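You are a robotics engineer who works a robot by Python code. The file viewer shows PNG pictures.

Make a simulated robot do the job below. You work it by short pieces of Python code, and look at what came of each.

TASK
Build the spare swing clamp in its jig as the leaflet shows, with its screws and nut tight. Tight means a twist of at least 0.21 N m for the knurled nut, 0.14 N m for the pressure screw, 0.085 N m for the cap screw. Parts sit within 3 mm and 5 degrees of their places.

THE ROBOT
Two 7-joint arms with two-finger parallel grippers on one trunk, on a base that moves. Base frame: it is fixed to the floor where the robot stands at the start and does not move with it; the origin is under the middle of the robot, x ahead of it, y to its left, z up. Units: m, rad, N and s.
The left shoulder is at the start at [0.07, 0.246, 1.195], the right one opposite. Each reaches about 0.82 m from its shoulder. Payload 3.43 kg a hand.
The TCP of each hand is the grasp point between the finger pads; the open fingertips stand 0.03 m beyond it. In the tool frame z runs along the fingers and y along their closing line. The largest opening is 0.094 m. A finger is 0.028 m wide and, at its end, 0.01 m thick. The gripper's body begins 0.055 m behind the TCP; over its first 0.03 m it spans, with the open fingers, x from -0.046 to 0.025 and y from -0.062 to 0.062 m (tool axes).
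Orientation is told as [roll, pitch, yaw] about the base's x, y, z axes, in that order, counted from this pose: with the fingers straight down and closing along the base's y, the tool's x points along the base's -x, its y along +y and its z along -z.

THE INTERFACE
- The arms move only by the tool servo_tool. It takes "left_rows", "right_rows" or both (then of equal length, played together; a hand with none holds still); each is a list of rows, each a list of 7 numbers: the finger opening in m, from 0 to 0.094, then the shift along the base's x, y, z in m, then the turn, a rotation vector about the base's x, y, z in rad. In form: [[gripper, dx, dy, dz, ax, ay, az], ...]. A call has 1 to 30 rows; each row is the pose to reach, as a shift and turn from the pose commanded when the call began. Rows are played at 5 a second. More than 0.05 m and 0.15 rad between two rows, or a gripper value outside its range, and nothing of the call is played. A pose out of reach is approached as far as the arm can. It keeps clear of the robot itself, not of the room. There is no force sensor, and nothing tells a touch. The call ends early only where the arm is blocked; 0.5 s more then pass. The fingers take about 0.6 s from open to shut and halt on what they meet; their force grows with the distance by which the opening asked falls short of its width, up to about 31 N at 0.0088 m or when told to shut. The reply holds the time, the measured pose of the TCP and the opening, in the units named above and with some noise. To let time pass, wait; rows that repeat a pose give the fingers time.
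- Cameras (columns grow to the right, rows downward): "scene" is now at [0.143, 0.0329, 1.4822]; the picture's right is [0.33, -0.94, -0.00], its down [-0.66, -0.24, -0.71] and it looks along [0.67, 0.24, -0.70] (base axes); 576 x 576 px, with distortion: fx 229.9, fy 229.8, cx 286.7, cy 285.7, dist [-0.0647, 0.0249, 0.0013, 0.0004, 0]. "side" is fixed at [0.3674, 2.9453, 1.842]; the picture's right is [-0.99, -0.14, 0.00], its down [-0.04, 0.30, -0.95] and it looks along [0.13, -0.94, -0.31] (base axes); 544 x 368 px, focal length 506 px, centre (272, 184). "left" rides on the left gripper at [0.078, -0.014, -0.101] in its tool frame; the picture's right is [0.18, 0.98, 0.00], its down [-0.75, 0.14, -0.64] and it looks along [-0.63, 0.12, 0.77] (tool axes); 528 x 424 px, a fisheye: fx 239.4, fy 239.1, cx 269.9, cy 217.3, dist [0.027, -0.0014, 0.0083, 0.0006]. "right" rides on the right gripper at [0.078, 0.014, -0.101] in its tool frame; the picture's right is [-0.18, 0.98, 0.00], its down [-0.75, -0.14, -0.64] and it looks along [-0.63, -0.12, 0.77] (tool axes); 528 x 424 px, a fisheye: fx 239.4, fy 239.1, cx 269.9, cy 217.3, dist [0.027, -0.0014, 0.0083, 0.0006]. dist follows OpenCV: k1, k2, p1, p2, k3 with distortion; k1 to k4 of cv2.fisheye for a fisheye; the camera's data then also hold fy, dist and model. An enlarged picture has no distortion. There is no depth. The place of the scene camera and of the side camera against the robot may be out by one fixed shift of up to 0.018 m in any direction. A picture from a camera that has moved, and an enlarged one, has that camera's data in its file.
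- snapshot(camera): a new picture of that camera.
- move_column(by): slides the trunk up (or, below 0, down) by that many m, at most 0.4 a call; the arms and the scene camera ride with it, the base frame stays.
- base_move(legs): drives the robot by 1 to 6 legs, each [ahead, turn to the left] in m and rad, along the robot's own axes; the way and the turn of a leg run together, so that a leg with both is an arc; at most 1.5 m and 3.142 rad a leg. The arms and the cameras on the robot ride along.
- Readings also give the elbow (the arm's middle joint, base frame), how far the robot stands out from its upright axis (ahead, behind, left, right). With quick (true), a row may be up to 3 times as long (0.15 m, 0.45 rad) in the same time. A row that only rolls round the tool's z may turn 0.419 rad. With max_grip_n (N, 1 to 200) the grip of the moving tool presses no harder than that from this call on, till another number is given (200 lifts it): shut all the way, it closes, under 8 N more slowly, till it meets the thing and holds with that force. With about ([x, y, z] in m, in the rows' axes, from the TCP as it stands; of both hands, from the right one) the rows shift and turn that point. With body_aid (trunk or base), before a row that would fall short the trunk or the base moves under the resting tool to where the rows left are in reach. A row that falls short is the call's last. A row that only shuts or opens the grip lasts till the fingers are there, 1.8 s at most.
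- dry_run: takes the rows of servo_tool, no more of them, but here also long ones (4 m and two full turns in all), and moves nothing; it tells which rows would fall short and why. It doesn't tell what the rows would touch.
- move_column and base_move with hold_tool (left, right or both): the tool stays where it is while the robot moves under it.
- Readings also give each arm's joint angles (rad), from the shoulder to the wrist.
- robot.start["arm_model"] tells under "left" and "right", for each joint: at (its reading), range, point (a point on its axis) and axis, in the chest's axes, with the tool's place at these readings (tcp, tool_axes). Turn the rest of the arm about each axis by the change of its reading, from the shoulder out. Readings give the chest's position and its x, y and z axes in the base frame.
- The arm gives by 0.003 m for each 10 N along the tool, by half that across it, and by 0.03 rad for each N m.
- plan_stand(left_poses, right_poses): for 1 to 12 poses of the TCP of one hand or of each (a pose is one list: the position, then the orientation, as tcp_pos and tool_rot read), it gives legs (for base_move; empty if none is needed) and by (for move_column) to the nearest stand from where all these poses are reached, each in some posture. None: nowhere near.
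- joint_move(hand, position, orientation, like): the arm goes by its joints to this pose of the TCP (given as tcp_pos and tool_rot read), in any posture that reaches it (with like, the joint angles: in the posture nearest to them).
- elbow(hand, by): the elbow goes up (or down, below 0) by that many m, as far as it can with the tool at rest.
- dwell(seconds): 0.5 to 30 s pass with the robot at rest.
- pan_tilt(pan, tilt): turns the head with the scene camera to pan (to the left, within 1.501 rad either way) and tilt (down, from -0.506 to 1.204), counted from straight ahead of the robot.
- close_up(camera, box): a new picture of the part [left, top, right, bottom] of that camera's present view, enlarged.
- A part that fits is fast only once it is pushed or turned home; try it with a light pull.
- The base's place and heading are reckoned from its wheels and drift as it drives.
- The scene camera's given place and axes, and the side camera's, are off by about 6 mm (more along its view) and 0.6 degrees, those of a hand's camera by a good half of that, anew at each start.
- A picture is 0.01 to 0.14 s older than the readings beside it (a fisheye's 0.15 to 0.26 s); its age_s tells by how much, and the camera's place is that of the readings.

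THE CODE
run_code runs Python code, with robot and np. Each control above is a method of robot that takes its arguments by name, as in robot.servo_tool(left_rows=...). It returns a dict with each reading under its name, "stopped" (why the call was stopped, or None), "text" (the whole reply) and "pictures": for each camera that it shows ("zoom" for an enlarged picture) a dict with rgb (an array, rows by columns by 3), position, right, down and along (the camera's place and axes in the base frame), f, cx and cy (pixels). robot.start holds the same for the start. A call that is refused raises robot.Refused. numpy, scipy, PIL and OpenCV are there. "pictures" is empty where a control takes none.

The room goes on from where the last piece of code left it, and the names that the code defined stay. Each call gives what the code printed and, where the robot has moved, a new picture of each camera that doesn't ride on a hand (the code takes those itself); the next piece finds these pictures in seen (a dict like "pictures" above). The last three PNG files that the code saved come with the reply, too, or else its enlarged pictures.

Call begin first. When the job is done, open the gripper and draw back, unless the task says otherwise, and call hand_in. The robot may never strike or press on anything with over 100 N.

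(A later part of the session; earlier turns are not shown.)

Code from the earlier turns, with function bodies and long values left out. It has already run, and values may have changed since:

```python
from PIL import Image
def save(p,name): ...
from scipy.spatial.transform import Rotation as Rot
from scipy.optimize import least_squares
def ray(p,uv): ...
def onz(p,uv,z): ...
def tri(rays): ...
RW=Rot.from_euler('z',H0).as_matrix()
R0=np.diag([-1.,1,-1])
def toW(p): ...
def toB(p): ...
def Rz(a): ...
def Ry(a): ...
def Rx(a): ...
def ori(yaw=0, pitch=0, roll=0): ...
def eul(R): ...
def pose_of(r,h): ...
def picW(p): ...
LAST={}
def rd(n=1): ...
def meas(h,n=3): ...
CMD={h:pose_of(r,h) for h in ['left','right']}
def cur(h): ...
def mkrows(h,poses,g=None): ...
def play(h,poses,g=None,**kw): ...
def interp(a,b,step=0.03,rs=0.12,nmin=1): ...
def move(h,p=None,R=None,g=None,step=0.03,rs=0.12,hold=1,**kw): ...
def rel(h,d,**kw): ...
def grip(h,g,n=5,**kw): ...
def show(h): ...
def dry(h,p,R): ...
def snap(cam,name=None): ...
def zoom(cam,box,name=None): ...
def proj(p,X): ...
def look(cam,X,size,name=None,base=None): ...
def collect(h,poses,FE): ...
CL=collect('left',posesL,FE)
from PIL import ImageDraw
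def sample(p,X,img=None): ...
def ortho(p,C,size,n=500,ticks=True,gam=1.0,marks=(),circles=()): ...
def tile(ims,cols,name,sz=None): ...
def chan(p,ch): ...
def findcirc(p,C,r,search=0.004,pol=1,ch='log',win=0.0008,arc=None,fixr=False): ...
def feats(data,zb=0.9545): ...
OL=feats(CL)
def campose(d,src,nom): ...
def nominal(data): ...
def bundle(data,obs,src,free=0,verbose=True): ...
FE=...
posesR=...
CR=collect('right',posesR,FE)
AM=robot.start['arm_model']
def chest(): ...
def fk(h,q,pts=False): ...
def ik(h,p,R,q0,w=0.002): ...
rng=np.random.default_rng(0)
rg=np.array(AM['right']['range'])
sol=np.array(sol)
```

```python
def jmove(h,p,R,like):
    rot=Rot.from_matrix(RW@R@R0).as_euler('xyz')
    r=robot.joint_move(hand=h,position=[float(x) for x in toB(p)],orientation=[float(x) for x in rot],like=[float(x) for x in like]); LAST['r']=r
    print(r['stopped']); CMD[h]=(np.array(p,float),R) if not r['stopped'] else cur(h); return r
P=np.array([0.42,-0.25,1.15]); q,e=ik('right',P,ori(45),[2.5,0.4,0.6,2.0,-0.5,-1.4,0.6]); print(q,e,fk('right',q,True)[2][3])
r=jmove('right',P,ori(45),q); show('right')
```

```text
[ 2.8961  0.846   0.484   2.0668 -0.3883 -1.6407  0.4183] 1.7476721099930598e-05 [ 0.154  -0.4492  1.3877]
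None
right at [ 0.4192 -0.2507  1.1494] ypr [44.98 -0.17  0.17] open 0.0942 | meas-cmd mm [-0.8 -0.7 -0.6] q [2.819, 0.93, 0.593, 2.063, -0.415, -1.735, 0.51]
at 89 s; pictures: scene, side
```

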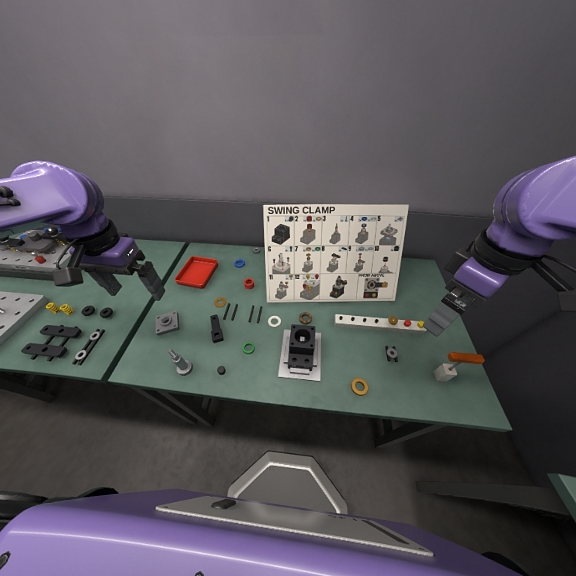

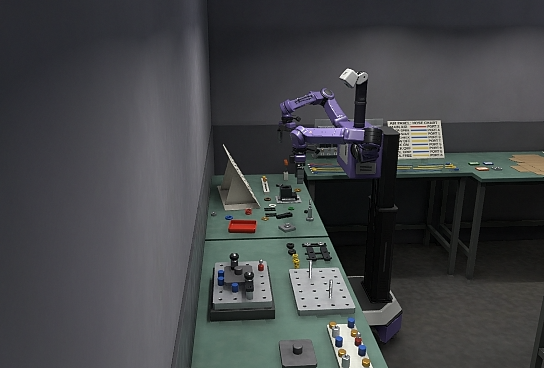

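```python
move('right',[0.45,-0.08,1.1],ori(0))
posesR=[([0.45,-0.05,1.05],ori(0)),([0.46,0.0,1.02],ori(0)),([0.47,0.03,1.01],ori(0)),([0.46,-0.03,1.04],ori(45)),([0.45,0.0,1.01],ori(45)),([0.45,0.0,1.04],ori(90)),([0.45,0.03,1.01],ori(90)),([0.44,0.0,1.04],ori(135)),([0.44,0.0,1.04],ori(170)),([0.45,0.0,1.03],ori(60,-20)),([0.45,0.0,1.03],ori(0,-25)),([0.47,0.0,1.03],ori(0,20)),([0.47,-0.02,1.03],ori(-45)),([0.45,-0.02,1.03],ori(-80)),([0.45,0.0,1.04],ori(0,0,20)),([0.45,0.0,1.04],ori(0,0,-20)),([0.45,-0.08,1.06],ori(0))]
CR=collect('right',posesR,FE); show('right')
def feats2(data,X):
    obs=[]
    for i,d in enumerate(data):
        row={}
        if 'body' in d:
            b=findcirc(d['body'],X['bore'],0.0205,0.008,1,win=0.001)
            if b:
                for k in range(4):
                    f=findcirc(d['body'],b['C']+X['h%d'%k]-X['bore'],0.0038,0.002,1,win=0.0004)
                    if f and f['inl']>0.5: row['h%d'%k]=('body',f)
        if 'white' in d:
            f=findcirc(d['white'],X['white'],0.0198,0.012,-1)
            if f and f['inl']>0.7: row['white']=('white',f)
        if 'green' in d:
            f=findcirc(d['green'],X['green'],0.017,0.012,-1,ch='sat',win=0.001)
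            if f and f['inl']>0.8: row['green']=('green',f)
        print(i,{k:(float(round(v[1]['r']*1e3,2)),round(v[1]['inl'],2)) for k,v in row.items()})
        obs.append(row)
    return obs
_,XL,_=bundle(CL,OL,'cmd',verbose=False)
OR=feats2(CR,XL)
for src in ['cam','tcp','cmd']: bundle(CR,OR,src)
o=bundle(CR,OR,'cmd',free=0.3)
```

```text
[ 0.45 -0.05  1.05] [0. 0. 0.] meas-cmd [-0.9 -0.6 -0.5] [1. 4. 5.] cam in tool [  76.4   14.2 -101.9] [-505.2 -609.2 1676.4] ['body', 'white', 'green', 'brass']
[0.46 0.   1.02] [0. 0. 0.] meas-cmd [ 1.6 -0.4 -0.2] [1. 4. 5.] cam in tool [  77.3   14.2 -101. ] [-506.1 -611.  1676. ] ['body', 'white', 'green', 'brass']
[0.47 0.03 1.01] [0. 0. 0.] meas-cmd [ 0.7 -1.7 -0.5] [1. 4. 5.] cam in tool [  77.8   14.5 -101.4] [-504.3 -609.4 1676.6] ['body', 'white', 'green', 'brass']
[ 0.46 -0.03  1.04] [45.  0.  0.] meas-cmd [-0.3 -0.3 -0.4] [ 3.5 -3.5 -0.4] cam in tool [  75.8   13.9 -102.3] [-505.1 -609.9 1681.7] ['body', 'white', 'green']
[0.45 0.   1.01] [45.  0.  0.] meas-cmd [-0.3  0.8 -0.5] [ 1.4  1.4 -1.4] cam in tool [  77.4   13.3 -102.4] [-504.4 -611.7 1676.3] ['body', 'white', 'green']
[0.45 0.   1.04] [90.  0.  0.] meas-cmd [0.9 0.1 0.3] [ 0.  -1.   3.2] cam in tool [ 78.5  13.3 -98.5] [-507.4 -608.9 1678.2] ['body', 'white', 'green']
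[0.45 0.03 1.01] [90.  0.  0.] meas-cmd [-1.4  0.6 -0.3] [ 0.  -1.   3.2] cam in tool [  78.1   11.6 -100.4] [-506.8 -607.4 1677.5] ['body', 'white', 'green']
[0.44 0.   1.04] [135.   0.   0.] meas-cmd [ 1.1 -0.   0.3] [-3.5 -0.7  1.8] cam in tool [  77.9   14.1 -100.4] [-504.2 -612.4 1676.6] ['body', 'white', 'green', 'brass']
[0.44 0.   1.04] [170.   0.   0.] meas-cmd [ 0.9  0.1 -0.2] [-1.2 -0.8  0.1] cam in tool [  77.    14.5 -101. ] [-504.5 -607.7 1677.4] ['body', 'white', 'green', 'brass']
[0.45 0.   1.03] [ 60. -20.   0.] meas-cmd [ 0.6  0.1 -1. ] [-0.1  0.  -0.2] cam in tool [  76.3   14.9 -100.6] [-504.  -609.3 1676.7] ['body', 'white', 'green']
[0.45 0.   1.03] [  0. -25.   0.] meas-cmd [ 0.1  0.9 -0.5] [4.5 4.3 3.1] cam in tool [  77.2   13.3 -100.5] [-505.3 -610.3 1675.2] ['body', 'white', 'green', 'brass']
[0.47 0.   1.03] [ 0. 20.  0.] meas-cmd [ 0.6 -0.1  0.2] [ 5.6 -5.1 -1. ] cam in tool [  77.2   14.9 -101.6] [-503.5 -609.7 1674.9] ['body', 'white', 'green', 'brass']
[ 0.47 -0.02  1.03] [-45.   0.   0.] meas-cmd [0.3 0.2 1. ] [-2.8 -4.2 -2.6] cam in tool [  76.1   15.2 -100.7] [-505.9 -610.4 1674.4] ['body', 'white', 'brass']
[ 0.45 -0.02  1.03] [-80.   0.   0.] meas-cmd [ 0.  -0.  -0.6] [-3.8 -1.7  1.3] cam in tool [  78.1   15.5 -101.2] [-506.5 -607.9 1677.1] ['body', 'white', 'brass']
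[0.45 0.   1.04] [ 0.  0. 20.] meas-cmd [-0.4 -2.   1. ] [ 0.9 -3.   0. ] cam in tool [ 76.5  15.9 -99.6] [-508.7 -606.9 1675.6] ['body', 'white', 'green', 'brass']
[0.45 0.   1.04] [  0.   0. -20.] meas-cmd [1.7 0.3 0.6] [1.1 3.  1. ] cam in tool [ 78.   14.1 -99.6] [-506.7 -608.  1677.9] ['body', 'white', 'green', 'brass']
[ 0.45 -0.08  1.06] [0. 0. 0.] meas-cmd [ 0.   0.  -0.4] [2. 1. 3.] cam in tool [  77.3   15.2 -100.8] [-506.5 -609.1 1676.7] ['body', 'white', 'green', 'brass']
right at [ 0.45   -0.08    1.0596] ypr [0.17 0.06 0.11] open 0.0942 | meas-cmd mm [ 0.   0.  -0.4] q [2.37, 0.435, 0.86, 1.902, -0.553, -1.332, 1.443]
cmd rms mm 0.506 corr [-0.88 -4.12 -4.28  4.6  10.99  1.72]
0 {'h0': (3.77, 0.7), 'h1': (3.7, 0.6), 'h2': (3.9, 1.0), 'h3': (3.89, 1.0), 'white': (19.91, 0.74), 'green': (17.34, 0.88)}
1 {'h0': (3.89, 0.7), 'h1': (3.4, 0.72), 'h2': (3.89, 1.0), 'h3': (3.89, 1.0), 'green': (17.28, 0.94)}
2 {'h2': (3.91, 1.0), 'h3': (3.9, 1.0), 'white': (19.86, 0.91), 'green': (17.29, 0.98)}
3 {'h0': (3.79, 0.73), 'h1': (3.67, 0.62), 'h2': (3.89, 1.0), 'h3': (3.9, 1.0), 'white': (19.94, 1.0)}
4 {'h0': (3.81, 0.68), 'h1': (3.74, 0.59), 'h2': (3.92, 0.83), 'h3': (3.93, 0.92), 'white': (19.97, 1.0)}
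5 {'h0': (3.81, 0.93), 'h1': (3.84, 0.98), 'h2': (3.82, 1.0), 'h3': (3.83, 1.0), 'white': (19.7, 1.0), 'green': (17.19, 0.82)}
6 {'h0': (3.85, 1.0), 'h1': (3.51, 0.67), 'h2': (3.87, 1.0), 'h3': (3.89, 1.0), 'white': (19.8, 1.0), 'green': (17.24, 0.89)}
7 {'h0': (3.85, 1.0), 'h2': (3.86, 0.98), 'h3': (3.88, 0.92), 'white': (19.83, 1.0)}
8 {'h0': (3.88, 0.98), 'h2': (3.86, 0.81), 'h3': (3.63, 0.64), 'white': (19.85, 1.0), 'green': (17.23, 0.92)}
9 {'h0': (3.78, 0.72), 'h1': (3.74, 0.68), 'h2': (3.82, 0.98), 'h3': (3.57, 0.61), 'white': (19.7, 0.87)}
10 {'h0': (3.8, 0.66), 'h1': (3.77, 0.57), 'h2': (3.85, 0.69), 'h3': (3.46, 0.62), 'white': (19.75, 1.0), 'green': (17.2, 0.9)}
11 {'h0': (3.9, 1.0), 'h1': (3.89, 1.0), 'h2': (3.9, 1.0), 'h3': (3.89, 1.0), 'green': (17.35, 0.9)}
12 {'h0': (3.91, 1.0), 'h1': (3.36, 0.72), 'h2': (3.9, 1.0), 'h3': (3.88, 1.0), 'white': (19.89, 1.0)}
13 {'h0': (3.89, 1.0), 'h1': (3.31, 0.71), 'h2': (3.89, 1.0), 'h3': (3.3, 0.69), 'white': (19.87, 1.0)}
14 {'h0': (3.87, 0.76), 'h1': (3.91, 0.86), 'h2': (3.91, 1.0), 'h3': (3.89, 1.0), 'white': (19.94, 0.99), 'green': (17.34, 0.89)}
15 {'h1': (3.49, 0.62), 'h2': (3.87, 1.0), 'green': (17.15, 0.98)}
16 {'h0': (3.81, 0.84), 'h1': (3.7, 0.61), 'h2': (3.88, 0.82), 'h3': (3.87, 1.0), 'white': (19.84, 1.0), 'green': (17.26, 0.88)}
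cam rms mm 0.764 corr [-1.81 -0.14  4.58 -4.05 -2.14 -1.05]
   green [433.12 148.33 868.15]
   h0 [472.67  27.06 937.12]
   h1 [473.56 -20.33 936.05]
   h2 [425.05  26.63 936.97]
   h3 [425.61 -20.8  936.92]
   white [528.34  90.3  865.31]
tcp rms mm 0.762 corr [-2.91 -2.56  5.12 -7.26  4.53 -2.27]
   green [431.67 148.31 867.22]
   h0 [471.73  27.33 934.2 ]
   h1 [472.41 -20.28 934.05]
   h2 [423.91  26.54 934.38]
   h3 [424.51 -21.13 934.04]
   white [526.91  90.65 863.79]
cmd rms mm 0.525 corr [-2.44  1.04  3.18  1.31  4.23 -7.15]
   green [430.8  149.33 868.01]
   h0 [471.13  27.33 937.31]
   h1 [472.32 -20.27 936.43]
   h2 [423.38  26.65 937.09]
   h3 [424.2  -21.11 937.04]
   white [527.19  91.96 863.75]
cmd rms mm 0.118 corr [-2.4   0.11  3.61 -2.31  2.83 -4.82]
   green [431.24 148.34 869.02]
   h0 [471.29  27.19 937.27]
   h1 [472.18 -20.3  936.7 ]
   h2 [423.62  26.56 937.11]
   h3 [424.32 -21.05 936.97]
   white [527.    91.06 865.07]
[[ 0.03 -0.07 -0.46 -0.76  2.19  2.5 ]
 [ 0.25 -0.12  0.32 -1.74  0.1   3.15]
 [ 0.19 -0.53 -0.15 -1.33  1.34  3.36]
 [-0.02  0.13  0.01  1.32 -1.47 -2.2 ]
 [-0.29  0.33 -0.1  -0.03 -0.13 -2.9 ]
 [ 0.34 -0.3  -0.02 -0.13 -0.09  1.56]
 [-0.18  0.32 -0.35  0.09  0.19  1.17]
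 [ 0.26 -0.09 -0.1  -0.04 -0.94  0.48]
 [ 0.12  0.01 -0.27 -0.83 -0.79 -0.15]
 [-0.38  0.35  0.21  0.16  0.13 -2.  ]
 [-0.22 -0.19  0.39  1.89  1.46  0.86]
 [ 0.06  0.22 -0.15 -0.2  -0.44  0.22]
 [ 0.37  0.03  0.19 -1.21 -1.65 -2.87]
 [-0.03  0.2   0.28 -0.88  0.42 -1.17]
 [-0.23 -0.19  0.07  1.07 -1.49 -1.3 ]
 [ 0.04 -0.24  0.32 -0.02 -0.26 -0.57]
 [-0.32  0.13 -0.17  2.    0.66  0.58]]
at 139 s; pictures: scene, side, 387_zoom.png, 388_zoom.png, 389_zoom.png
```

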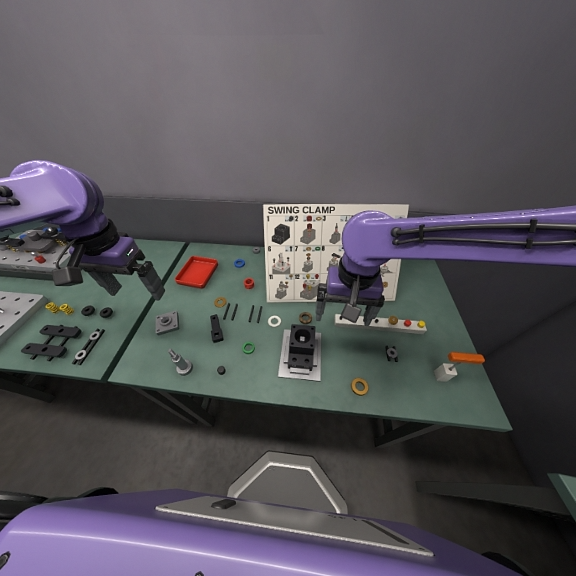

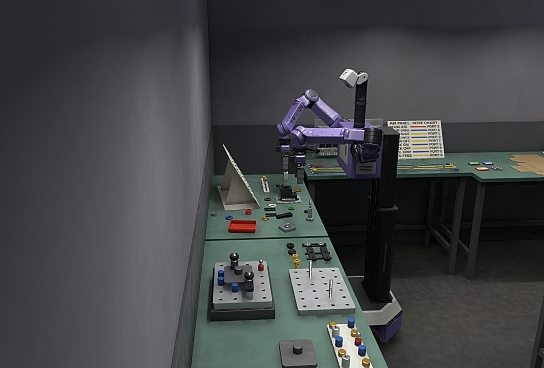

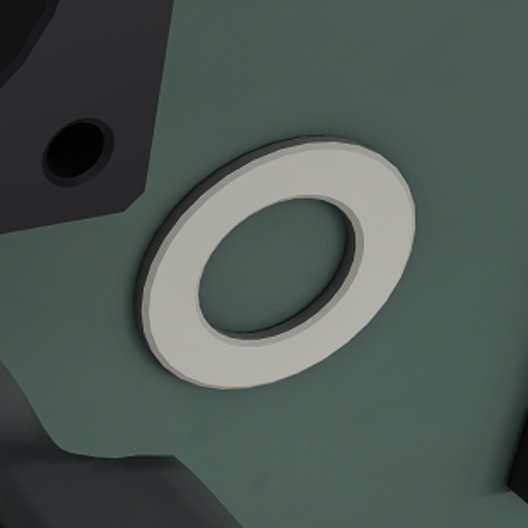

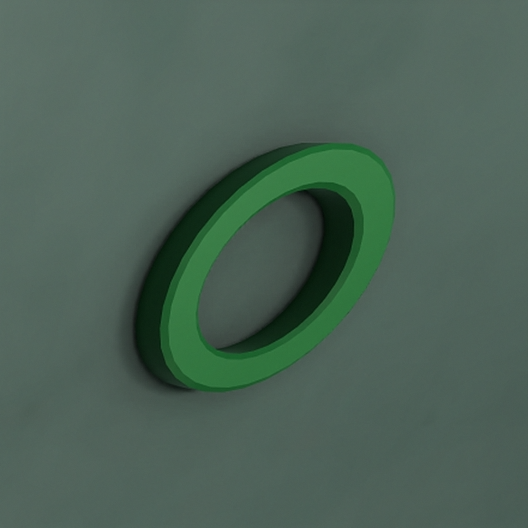

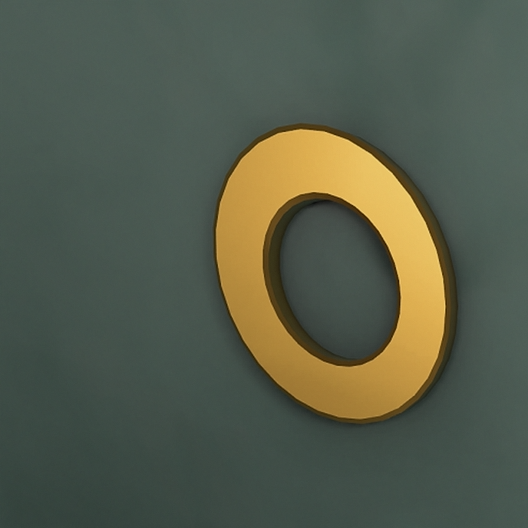

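```python
MOUNT={}
for h,C_,O_ in [('left',CL,OL),('right',CR,OR)]:
    x,_,nom=bundle(C_,O_,'cmd',free=0.3,verbose=False); MOUNT[h]=(nom[0]+nom[1]@x[:3],nom[1]@Rot.from_rotvec(x[3:]).as_matrix())
def setpose(p,c,Rc):
    q=dict(p); q['position']=c; q['right'],q['down'],q['along']=Rc.T; return q
def recal(p,h,pose): return setpose(p,pose[0]+pose[1]@MOUNT[h][0],pose[1]@MOUNT[h][1])
def feats3(data,h):
    obs=[]
    for d in data:
        row={}
        for k,im,r,pol,ch,win,th in [('h0','body',.00388,1,'log',.0003,.75),('h1','body',.00388,1,'log',.0003,.75),('h2','body',.00388,1,'log',.0003,.75),('h3','body',.00388,1,'log',.0003,.75),('white','white',.0198,-1,'log',.0008,.8),('green','green',.0172,-1,'sat',.001,.88)]:
            if im in d:
                f=findcirc(recal(d[im],h,d['cmd']),XL[k],r,0.003,pol,ch=ch,win=win)
                if f and f['inl']>th: row[k]=(im,f)
        obs.append(row)
    return obs
OB={'left':feats3(CL,'left'),'right':feats3(CR,'right')}; DA={'left':CL,'right':CR}
print({h:sum(len(o) for o in OB[h]) for h in OB})
def holes(c,yaw,a=0.024): return [c+Rz(yaw)@[sx*a,sy*a,0] for sx,sy in [(1,1),(1,-1),(-1,1),(-1,-1)]]
def jres(x):
    out=[]; X=dict(zip(['h0','h1','h2','h3'],holes(np.array([.448,.004,.937])+x[:3]*1e-3,x[3]*1e-3,0.024+x[4]*1e-3)))
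    X['white']=XL['white']+x[5:8]*1e-3; X['green']=XL['green']+x[8:11]*1e-3; k=11
    for h in ['left','right']:
        m=x[k:k+6]*1e-3; bo=x[k+6:k+12]*1e-3; k+=12
        for d,o in zip(DA[h],OB[h]):
            e=x[k:k+6]*1e-3; k+=6
            p=d['cmd'][0]+bo[:3]+e[:3]; R=Rot.from_rotvec(bo[3:]+e[3:]).as_matrix()@d['cmd'][1]
            c=p+R@(MOUNT[h][0]+m[:3]); Rc=R@MOUNT[h][1]@Rot.from_rotvec(m[3:]).as_matrix()
            for n,(im,f) in o.items():
                q_=d[im]; v=np.array([(f['uv'][0]-q_['cx'])/q_['f'],(f['uv'][1]-q_['cy'])/q_['f'],1]); v/=np.linalg.norm(v)
                q=Rc.T@(X[n]-c); out+=list((q-v*(q@v))*1e3/(0.06 if n[0]=='h' else 0.15))
            out+=list(e[:3]/0.0003)+list(e[3:]/0.002)
            pm,Rm=d['base']['tcp']; out+=list((pm-p)/0.0006)+list(Rot.from_matrix(Rm@R.T).as_rotvec()/0.002)
    return np.array(out)
f=least_squares(jres,np.zeros(11+24+6*(len(CL)+len(CR))),loss='soft_l1')
x=f.x; sd=np.sqrt(np.diag(np.linalg.inv(f.jac.T@f.jac)))
print('body',x[:5].round(2),sd[:5].round(2),'white',XL['white']+x[5:8]*1e-3,'green',XL['green']+x[8:11]*1e-3,'chi',np.sqrt((f.fun**2).mean()))
k=11; BO={}; MN={}
for h in ['left','right']:
    m=x[k:k+6]*1e-3; BO[h]=x[k+6:k+12]*1e-3; print(h,'mount',x[k:k+6].round(2),sd[k:k+6].round(2),'offs',x[k+6:k+12].round(2)); k+=12
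    E=x[k:k+6*len(DA[h])].reshape(-1,6); k+=6*len(DA[h]); print('  per view sd',E.std(0).round(2))
    dm=np.array([np.r_[(d['base']['tcp'][0]-d['cmd'][0]-BO[h][:3])*1e3,(Rot.from_matrix(d['base']['tcp'][1]@d['cmd'][1].T).as_rotvec()-BO[h][3:])*1e3] for d in DA[h]])
    print('  meas-true sd',(dm-E).std(0).round(2))
    MN[h]=(MOUNT[h][0]+m[:3],MOUNT[h][1]@Rot.from_rotvec(m[3:]).as_matrix()); print('  mount',MN[h][0])
```

```text
cmd rms mm 0.136 corr [ 0.02 -4.21 -2.91  5.38  7.92  0.51]
cmd rms mm 0.118 corr [-2.4   0.11  3.61 -2.31  2.83 -4.82]
{'left': 58, 'right': 67}
body [ 0.02 -0.8  -1.   14.4  -0.06] [0.16 0.15 0.45 1.89 0.05] white [0.5277 0.0918 0.8629] green [0.4313 0.1497 0.8667] chi 0.6323417003155306
left mount [ 0.21 -0.7  -0.44  0.85  1.17  2.85] [0.25 0.24 0.53 0.94 1.42 1.55] offs [-0.46 -0.69 -0.32 -0.8   0.22 -0.13]
  per view sd [0.33 0.18 0.19 1.51 1.41 2.76]
  meas-true sd [0.57 0.39 0.5  0.71 1.02 1.96]
  mount [ 0.0831 -0.0161 -0.0997]
right mount [-0.01  0.15  0.09  1.68 -1.    0.53] [0.24 0.2  0.5  0.92 1.37 1.53] offs [ 0.32  0.05 -0.12  0.29  0.4   1.63]
  per view sd [0.24 0.2  0.22 1.51 2.02 2.3 ]
  meas-true sd [0.66 0.62 0.41 1.45 1.09 0.85]
  mount [ 0.0753  0.0116 -0.098 ]
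at 139 s; pictures: none, as the robot has not moved
```

```python
MOUNT=MN; BODY=np.array([0.44802,0.0032,0.936]); BYAW=0.0144; HO=holes(BODY,BYAW)
for h in CMD: CMD[h]=(CMD[h][0]+BO[h][:3],Rot.from_rotvec(BO[h][3:]).as_matrix()@CMD[h][1])
def est(h):
    pm,Rm=cur(h); pc,Rc=CMD[h]
    return pc+0.2*(pm-pc), Rot.from_rotvec(0.65*Rot.from_matrix(Rm@Rc.T).as_rotvec()).as_matrix()@Rc
def fixp(p,cam):
    if cam in CMD:
        e=est(cam); p=recal(p,cam,e); p['tcp']=e; p['hand']=cam
    return p
import os,glob
def clean():
    pass
def snap(cam,name=None):
    p=fixp(picW(robot.snapshot(camera=cam)['pictures'][cam]),cam)
    if name: save(p,name)
    return p
def zoom(cam,box,name=None):
    p=fixp(picW(robot.close_up(camera=cam,box=[float(x) for x in box])['pictures']['zoom']),cam)
    if name: save(p,name)
    return p
def view(h,P,R,targets):
    t=dry(h,P,R)
    assert 'every row is in reach' in t,t
    move(h,P,R); rd(); b=snap(h)
    return [look(h,X,s,base=b) for X,s in targets]
TZ=0.860
T=[([0.552,-0.135,0.89],0.07),([0.552,-0.19,0.89],0.07),([0.555,-0.26,0.89],0.07),([0.555,-0.33,0.89],0.09),([0.463,-0.256,0.868],0.06),([0.41,-0.375,0.94],0.16)]
V1=view('right',[0.53,-0.22,1.03],ori(0),T)
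tile(V1,3,'a.png',400); snap('right','b.png')
```

```text
at 141 s; pictures: scene, side, a.png, b.png
```

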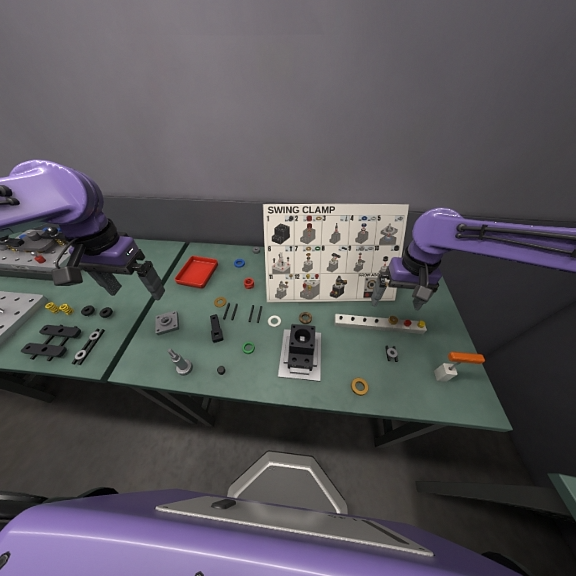

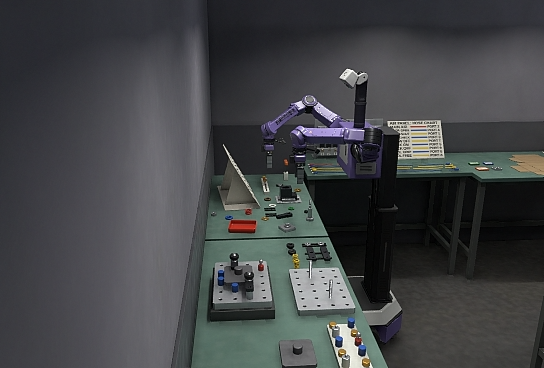

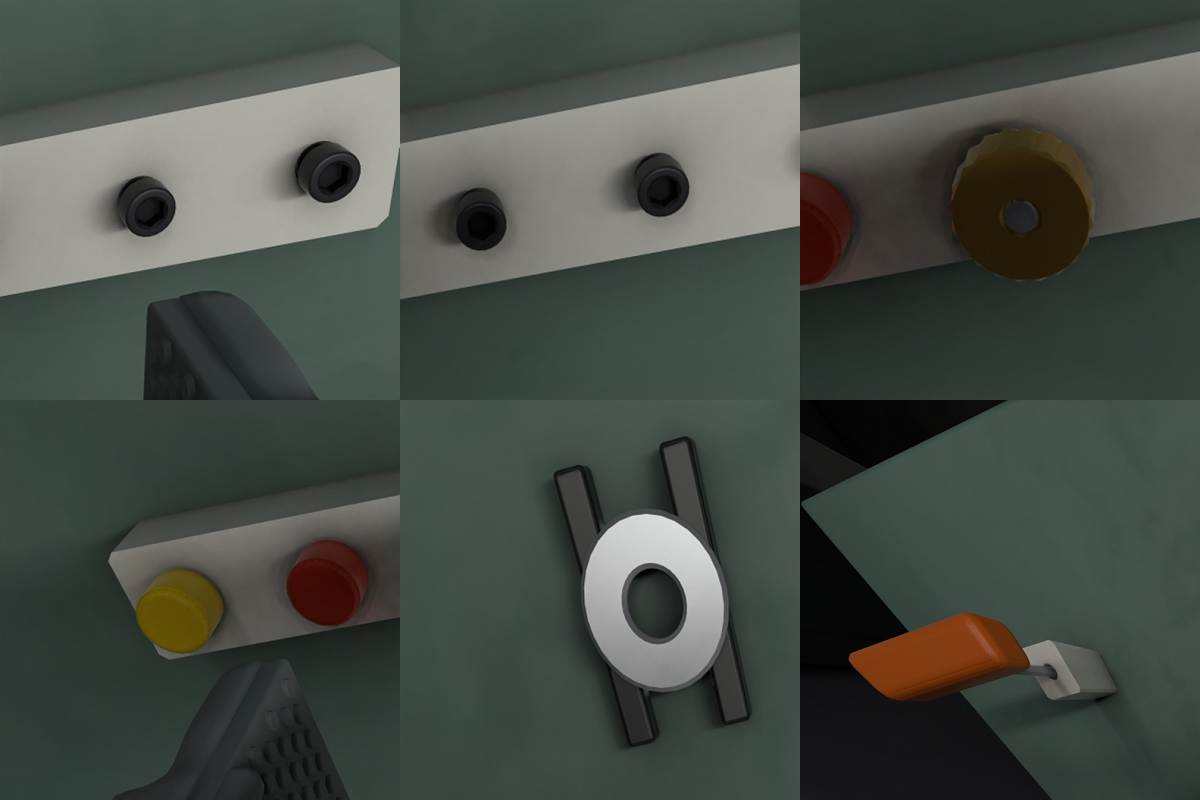

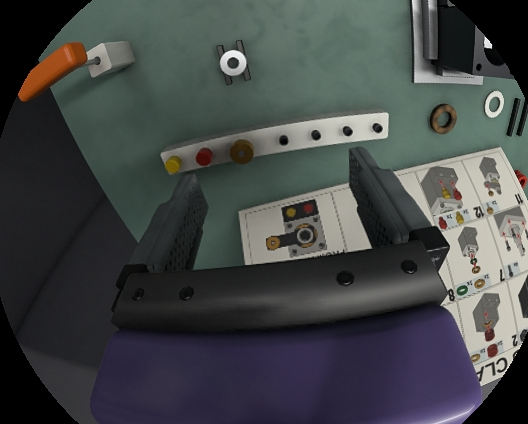

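```python
move('right',[0.42,-0.22,1.06],ori(0)); rd()
br=look('right',[0.36,-0.155,0.866],0.07)
move('right',[0.40,-0.22,1.1],ori(0))
l1=zoom('scene',[293,214,329,250]); l2=zoom('scene',[293,240,329,276]); l3=zoom('scene',[345,214,381,250]);l4=zoom('scene',[345,240,381,276])
tile([l1,l2,l3,l4],2,'a.png')
T=[([0.585,0.285,0.863],0.07),([0.668,0.203,0.88],0.07),([0.485,0.27,0.875],0.12),([0.478,0.428,0.875],0.11),([0.353,0.312,0.91],0.14),([0.36,0.21,0.87],0.06)]
move('left',[0.5,0.3,1.12],ori(0))
V2=view('left',[0.53,0.28,1.05],ori(0),T)
tile(V2,3,'b.png',400)
tile([ortho(br,[0.36,-0.155,0.866],0.07),ortho(V2[0],[0.585,0.285,0.863],0.07)],2,'c.png')
```

```text
Traceback (most recent call last):
  File "code21", line 9, in <module>
    V2=view('left',[0.53,0.28,1.05],ori(0),T)
  File "code20", line 26, in view
    return [look(h,X,s,base=b) for X,s in targets]
            ~~~~^^^^^^^^^^^^^^
  File "code10", line 8, in look
    return zoom(cam,box,name)
  File "code20", line 19, in zoom
    p=fixp(picW(robot.close_up(camera=cam,box=[float(x) for x in box])['pictures']['zoom']),cam)
                ~~~~~~~~~~~~~~^^^^^^^^^^^^^^^^^^^^^^^^^^^^^^^^^^^^^^^^
Refused: -9.977737075674092 is not a number from 0 to 424
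at 148 s; pictures: scene, side, a.png
```

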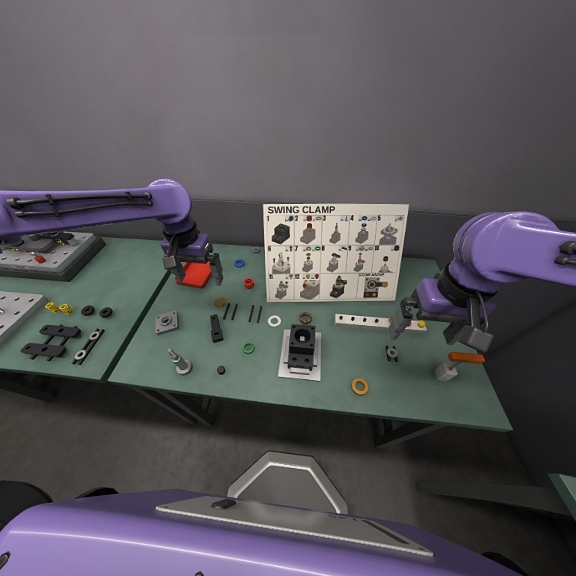

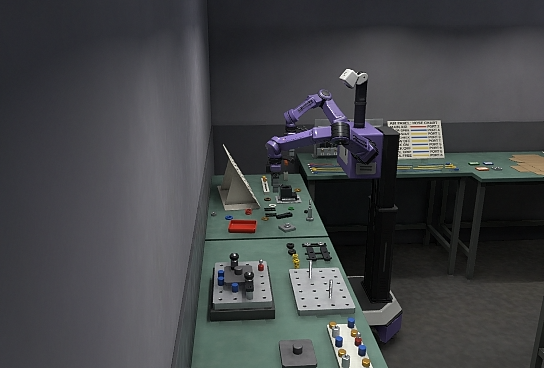

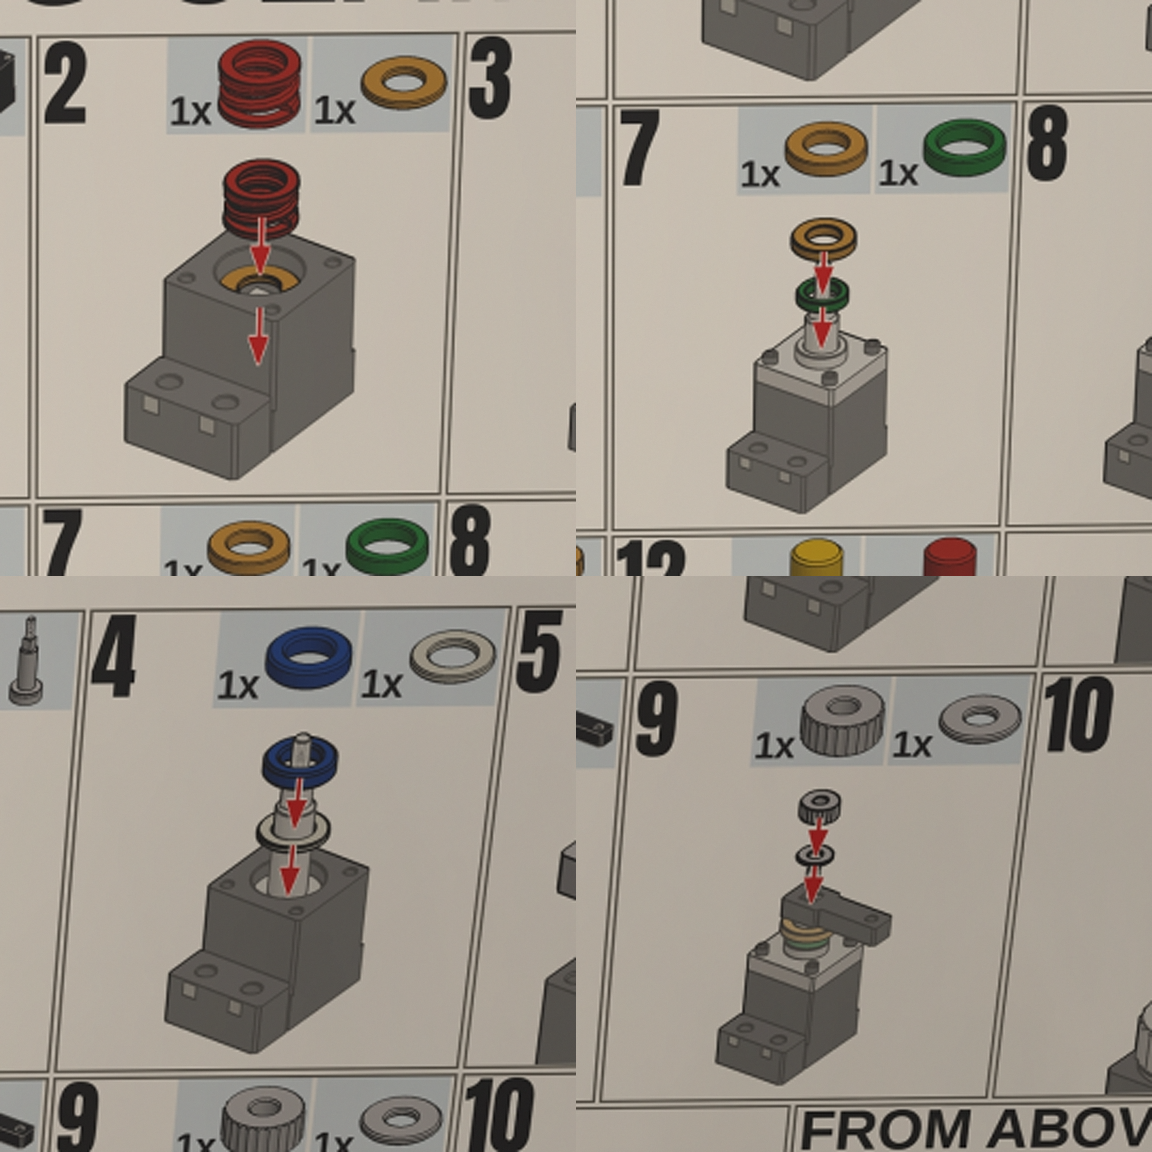

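```python
V2=view('left',[0.53,0.28,1.05],ori(0),T[:4])
V3=view('left',[0.40,0.25,1.06],ori(0),T[2:])
tile(V2+V3,4,'b.png',380)
tile([ortho(br,[0.36,-0.155,0.866],0.07),ortho(V2[0],[0.585,0.285,0.863],0.07)],2,'c.png')
```

```text
at 151 s; pictures: scene, side, b.png, c.png
```

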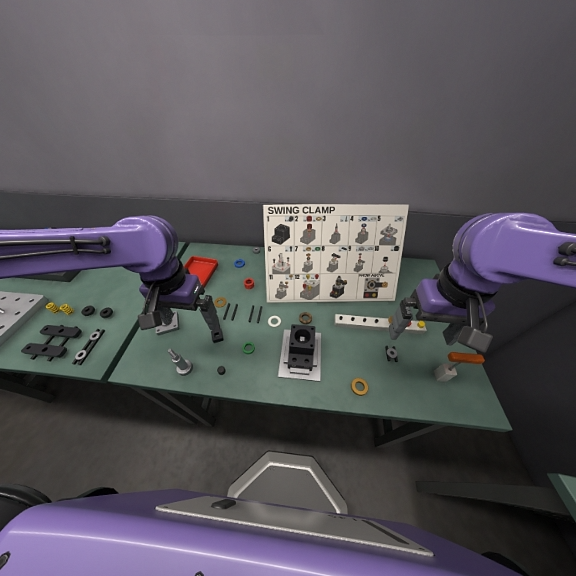

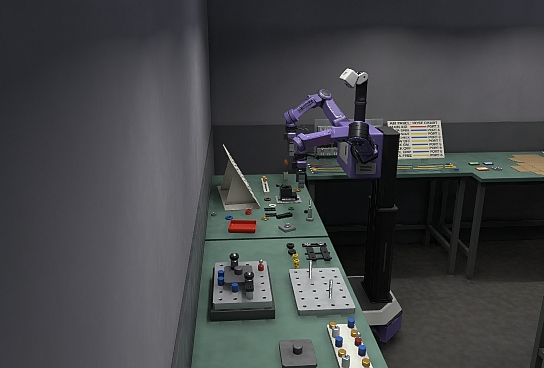

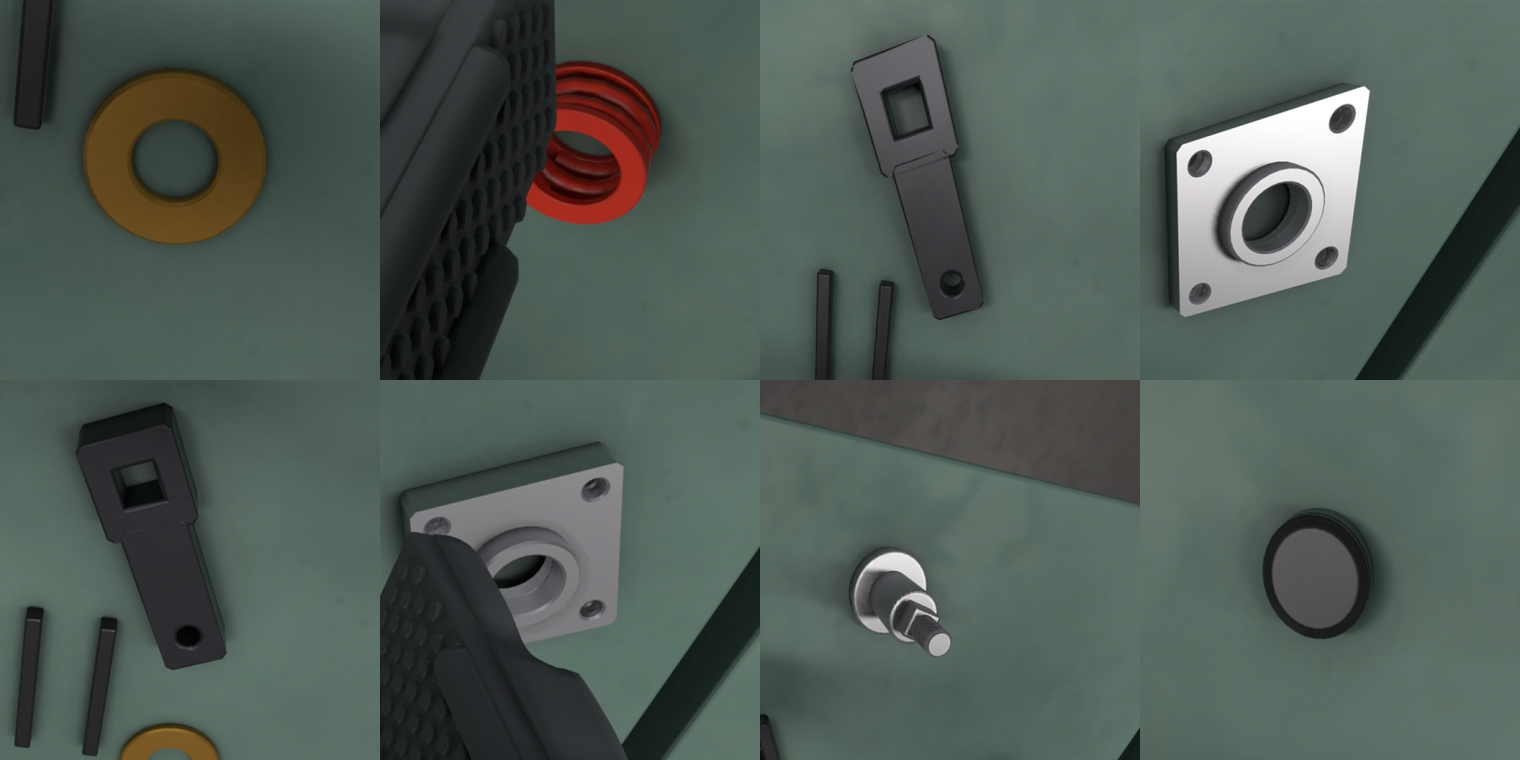

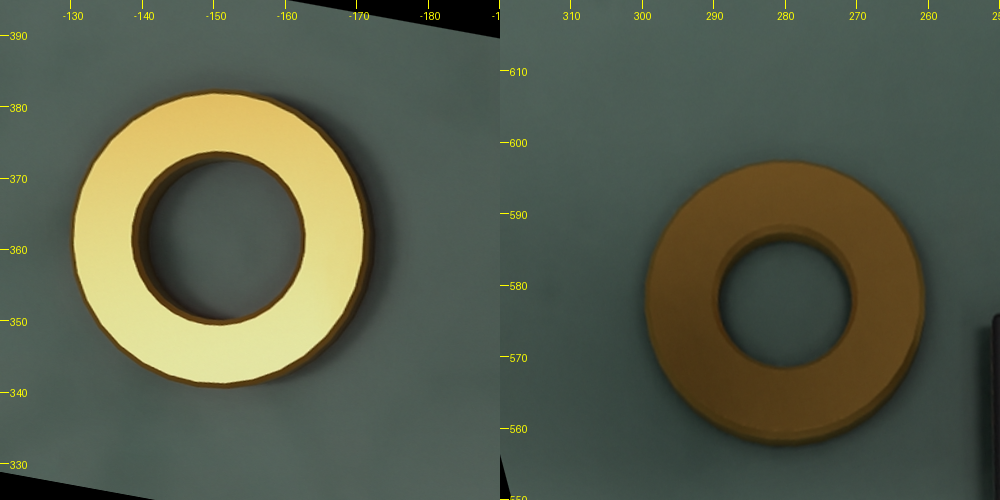

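```python
move('left',[0.42,0.08,1.06],ori(0),g=0.039,hold=4); show('left')
# right hand as observer, looking toward +y
P=np.array([0.40,-0.13,1.08]); R=ori(90,-45)
print(dry('right',P,R)); move('right',P,R); rd(); show('right')
b=snap('right','a.png'); o1=look('right',CMD['left'][0]+[0,0,-0.005],0.12,base=b)
o2=look('left',CMD['left'][0]+[0,0,-0.015],0.08)
o3=look('scene',CMD['left'][0]+[0,0,0.02],0.2)
tile([o1,o2,o3],3,'b.png',528)
```

```text
left at [0.4216 0.0797 1.0597] ypr [ 0.06 -0.17  0.17] open 0.0392 | meas-cmd mm [ 1.6 -0.3 -0.3] q [2.416, 0.396, 0.867, 1.977, -0.546, -1.281, 1.468]
every row is in reach
right at [ 0.3998 -0.1311  1.0777] ypr [ 90.01 -45.03  -0.29] open 0.0942 | meas-cmd mm [-0.2 -1.1 -2.3] q [2.255, 1.274, 0.913, 2.253, -0.567, -1.019, -0.62]
at 157 s; pictures: scene, side, a.png, b.png
```

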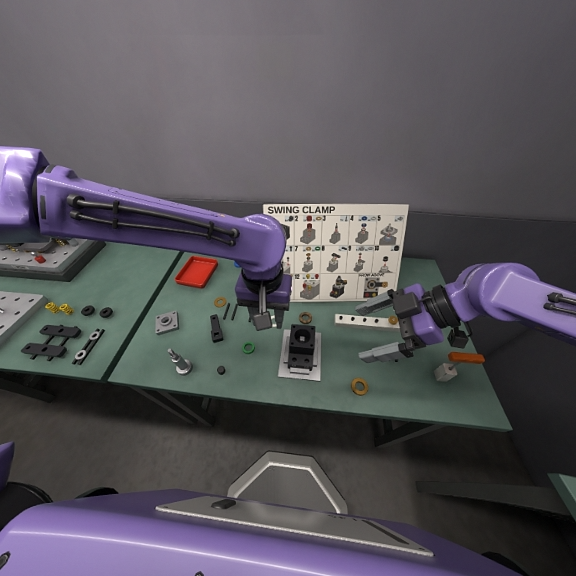

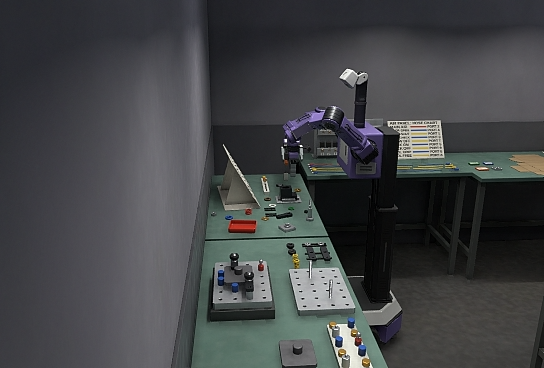

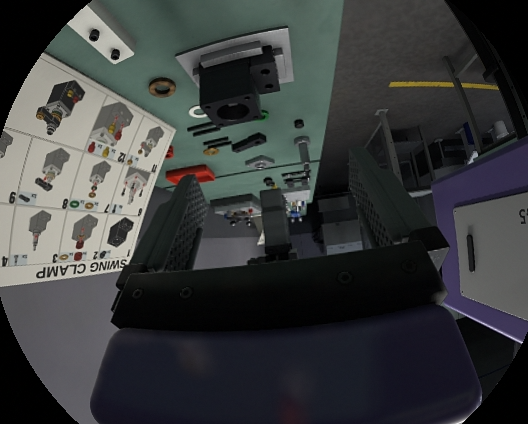

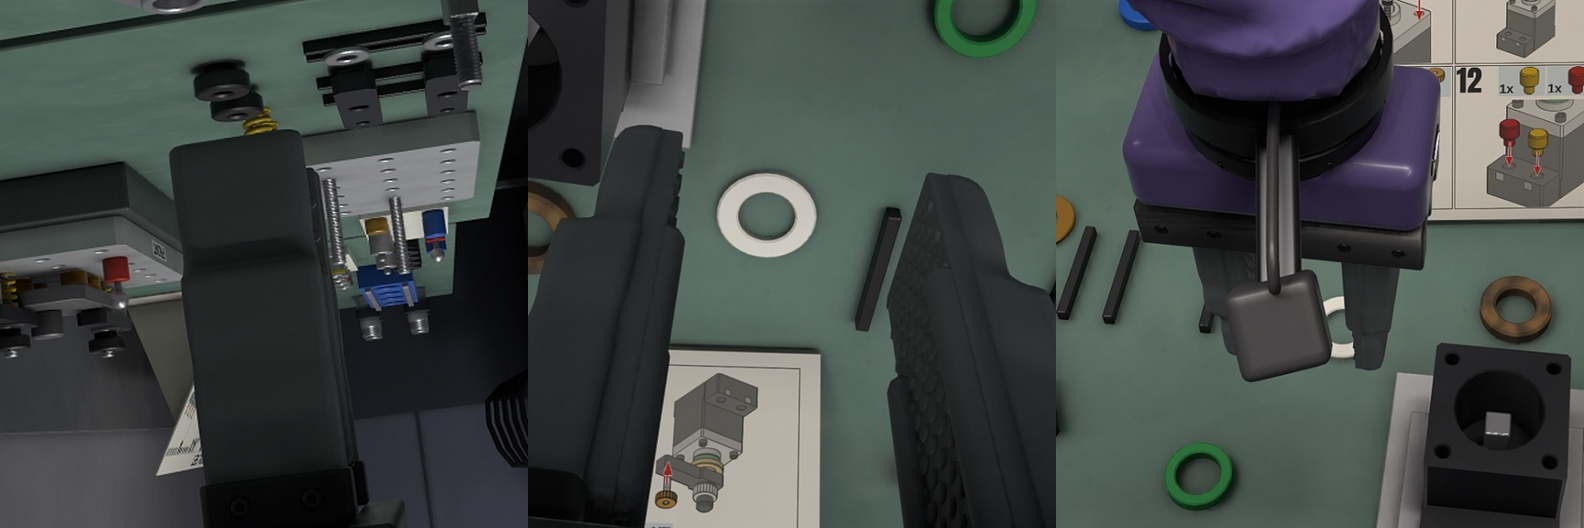

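```python
def rect(p,C,ex,ey,size,n=500,gam=1.0,off=(0,0),lines=()):
    # ex: picture right, ey: picture up ; ticks in mm relative to C plus off
    C=np.array(C,float); ex=np.array(ex,float); ey=np.array(ey,float); s=(np.arange(n)-(n-1)/2)*size/n
    X=C+s[None,:,None]*ex-s[:,None,None]*ey
    im=sample(p,X)
    if gam!=1: im=(255*(im/255.)**gam).astype(np.uint8)
    I=Image.fromarray(im); d=ImageDraw.Draw(I); st=0.01 if size>0.045 else 0.005
    for k in np.arange(np.ceil((off[0]-size/2)/st),(off[0]+size/2)/st):
        u=(k*st-off[0])/size*n+(n-1)/2; d.line([u,0,u,8],fill='yellow'); d.text((u-8,10),'%d'%round(k*st*1e3),fill='yellow')
    for k in np.arange(np.ceil((off[1]-size/2)/st),(off[1]+size/2)/st):
        v=-(k*st-off[1])/size*n+(n-1)/2; d.line([0,v,8,v],fill='yellow'); d.text((10,v-5),'%d'%round(k*st*1e3),fill='yellow')
    for ax,val in lines:
        if ax=='u': u=(val-off[0])/size*n+(n-1)/2; d.line([u,20,u,n],fill='red')
        else: v=-(val-off[1])/size*n+(n-1)/2; d.line([30,v,n,v],fill='red')
    return np.array(I)
pl=est('left')[0]
i1=rect(o1,pl+[0,-0.025,0],[1,0,0],[0,0,1],0.1,gam=0.6)
move('left',None,ori(90)); rd()
o4=look('right',CMD['left'][0]+[0,0,-0.005],0.12); pl=est('left')[0]
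i2=rect(o4,pl+[0,-0.012,0],[1,0,0],[0,0,1],0.1,gam=0.6)
grip('left',0.0); rd(); show('left')
o5=look('right',CMD['left'][0]+[0,0,-0.005],0.12); pl=est('left')[0]
i3=rect(o5,pl+[0,-0.012,0],[1,0,0],[0,0,1],0.1,gam=0.6)
tile([i1,i2,i3],3,'a.png')
```

```text
left at [0.4218 0.0806 1.0595] ypr [90.07 -0.17 -0.06] open 0.0 | meas-cmd mm [ 1.8  0.6 -0.5] q [2.686, 0.098, 0.59, 1.974, -0.157, -1.023, 2.627]
at 163 s; pictures: scene, side, a.png
```

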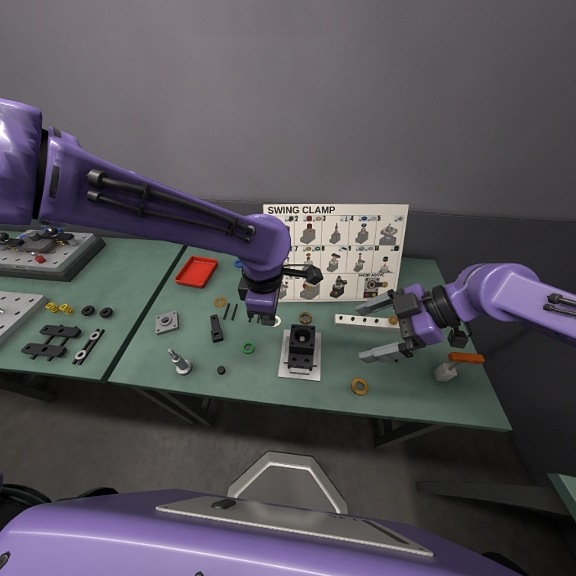

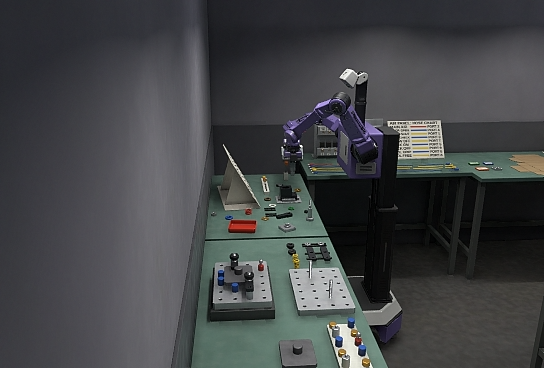

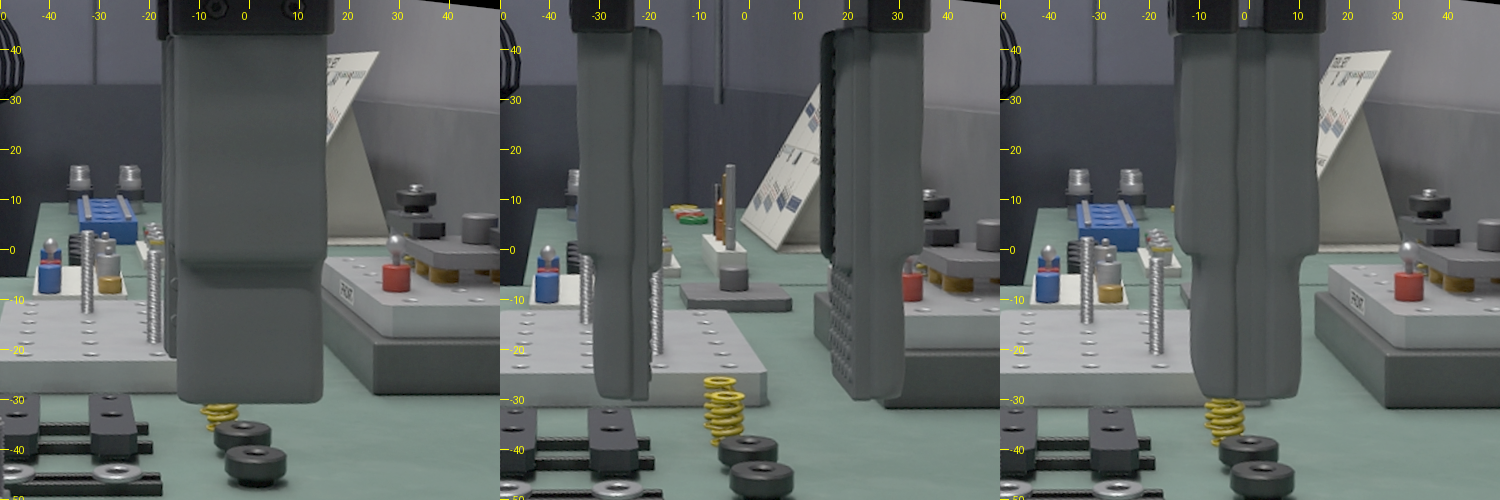

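```python
move('right',[0.40,-0.22,1.12],ori(45,0))
def cal(d,k,h): return recal(d[k],h,(d['cmd'][0]+BO[h][:3],Rot.from_rotvec(BO[h][3:]).as_matrix()@d['cmd'][1]))
vs=[cal(CL[10],'body','left'),cal(CL[5],'body','left'),cal(CR[5],'body','right'),cal(CL[12],'body','left')]
tile([ortho(v,[0.448,0.0032,z],0.06,380,gam=0.55,marks=[BODY]) for z in [0.936,0.922,0.888] for v in vs],4,'a.png')
```

```text
at 165 s; pictures: scene, side, a.png
```

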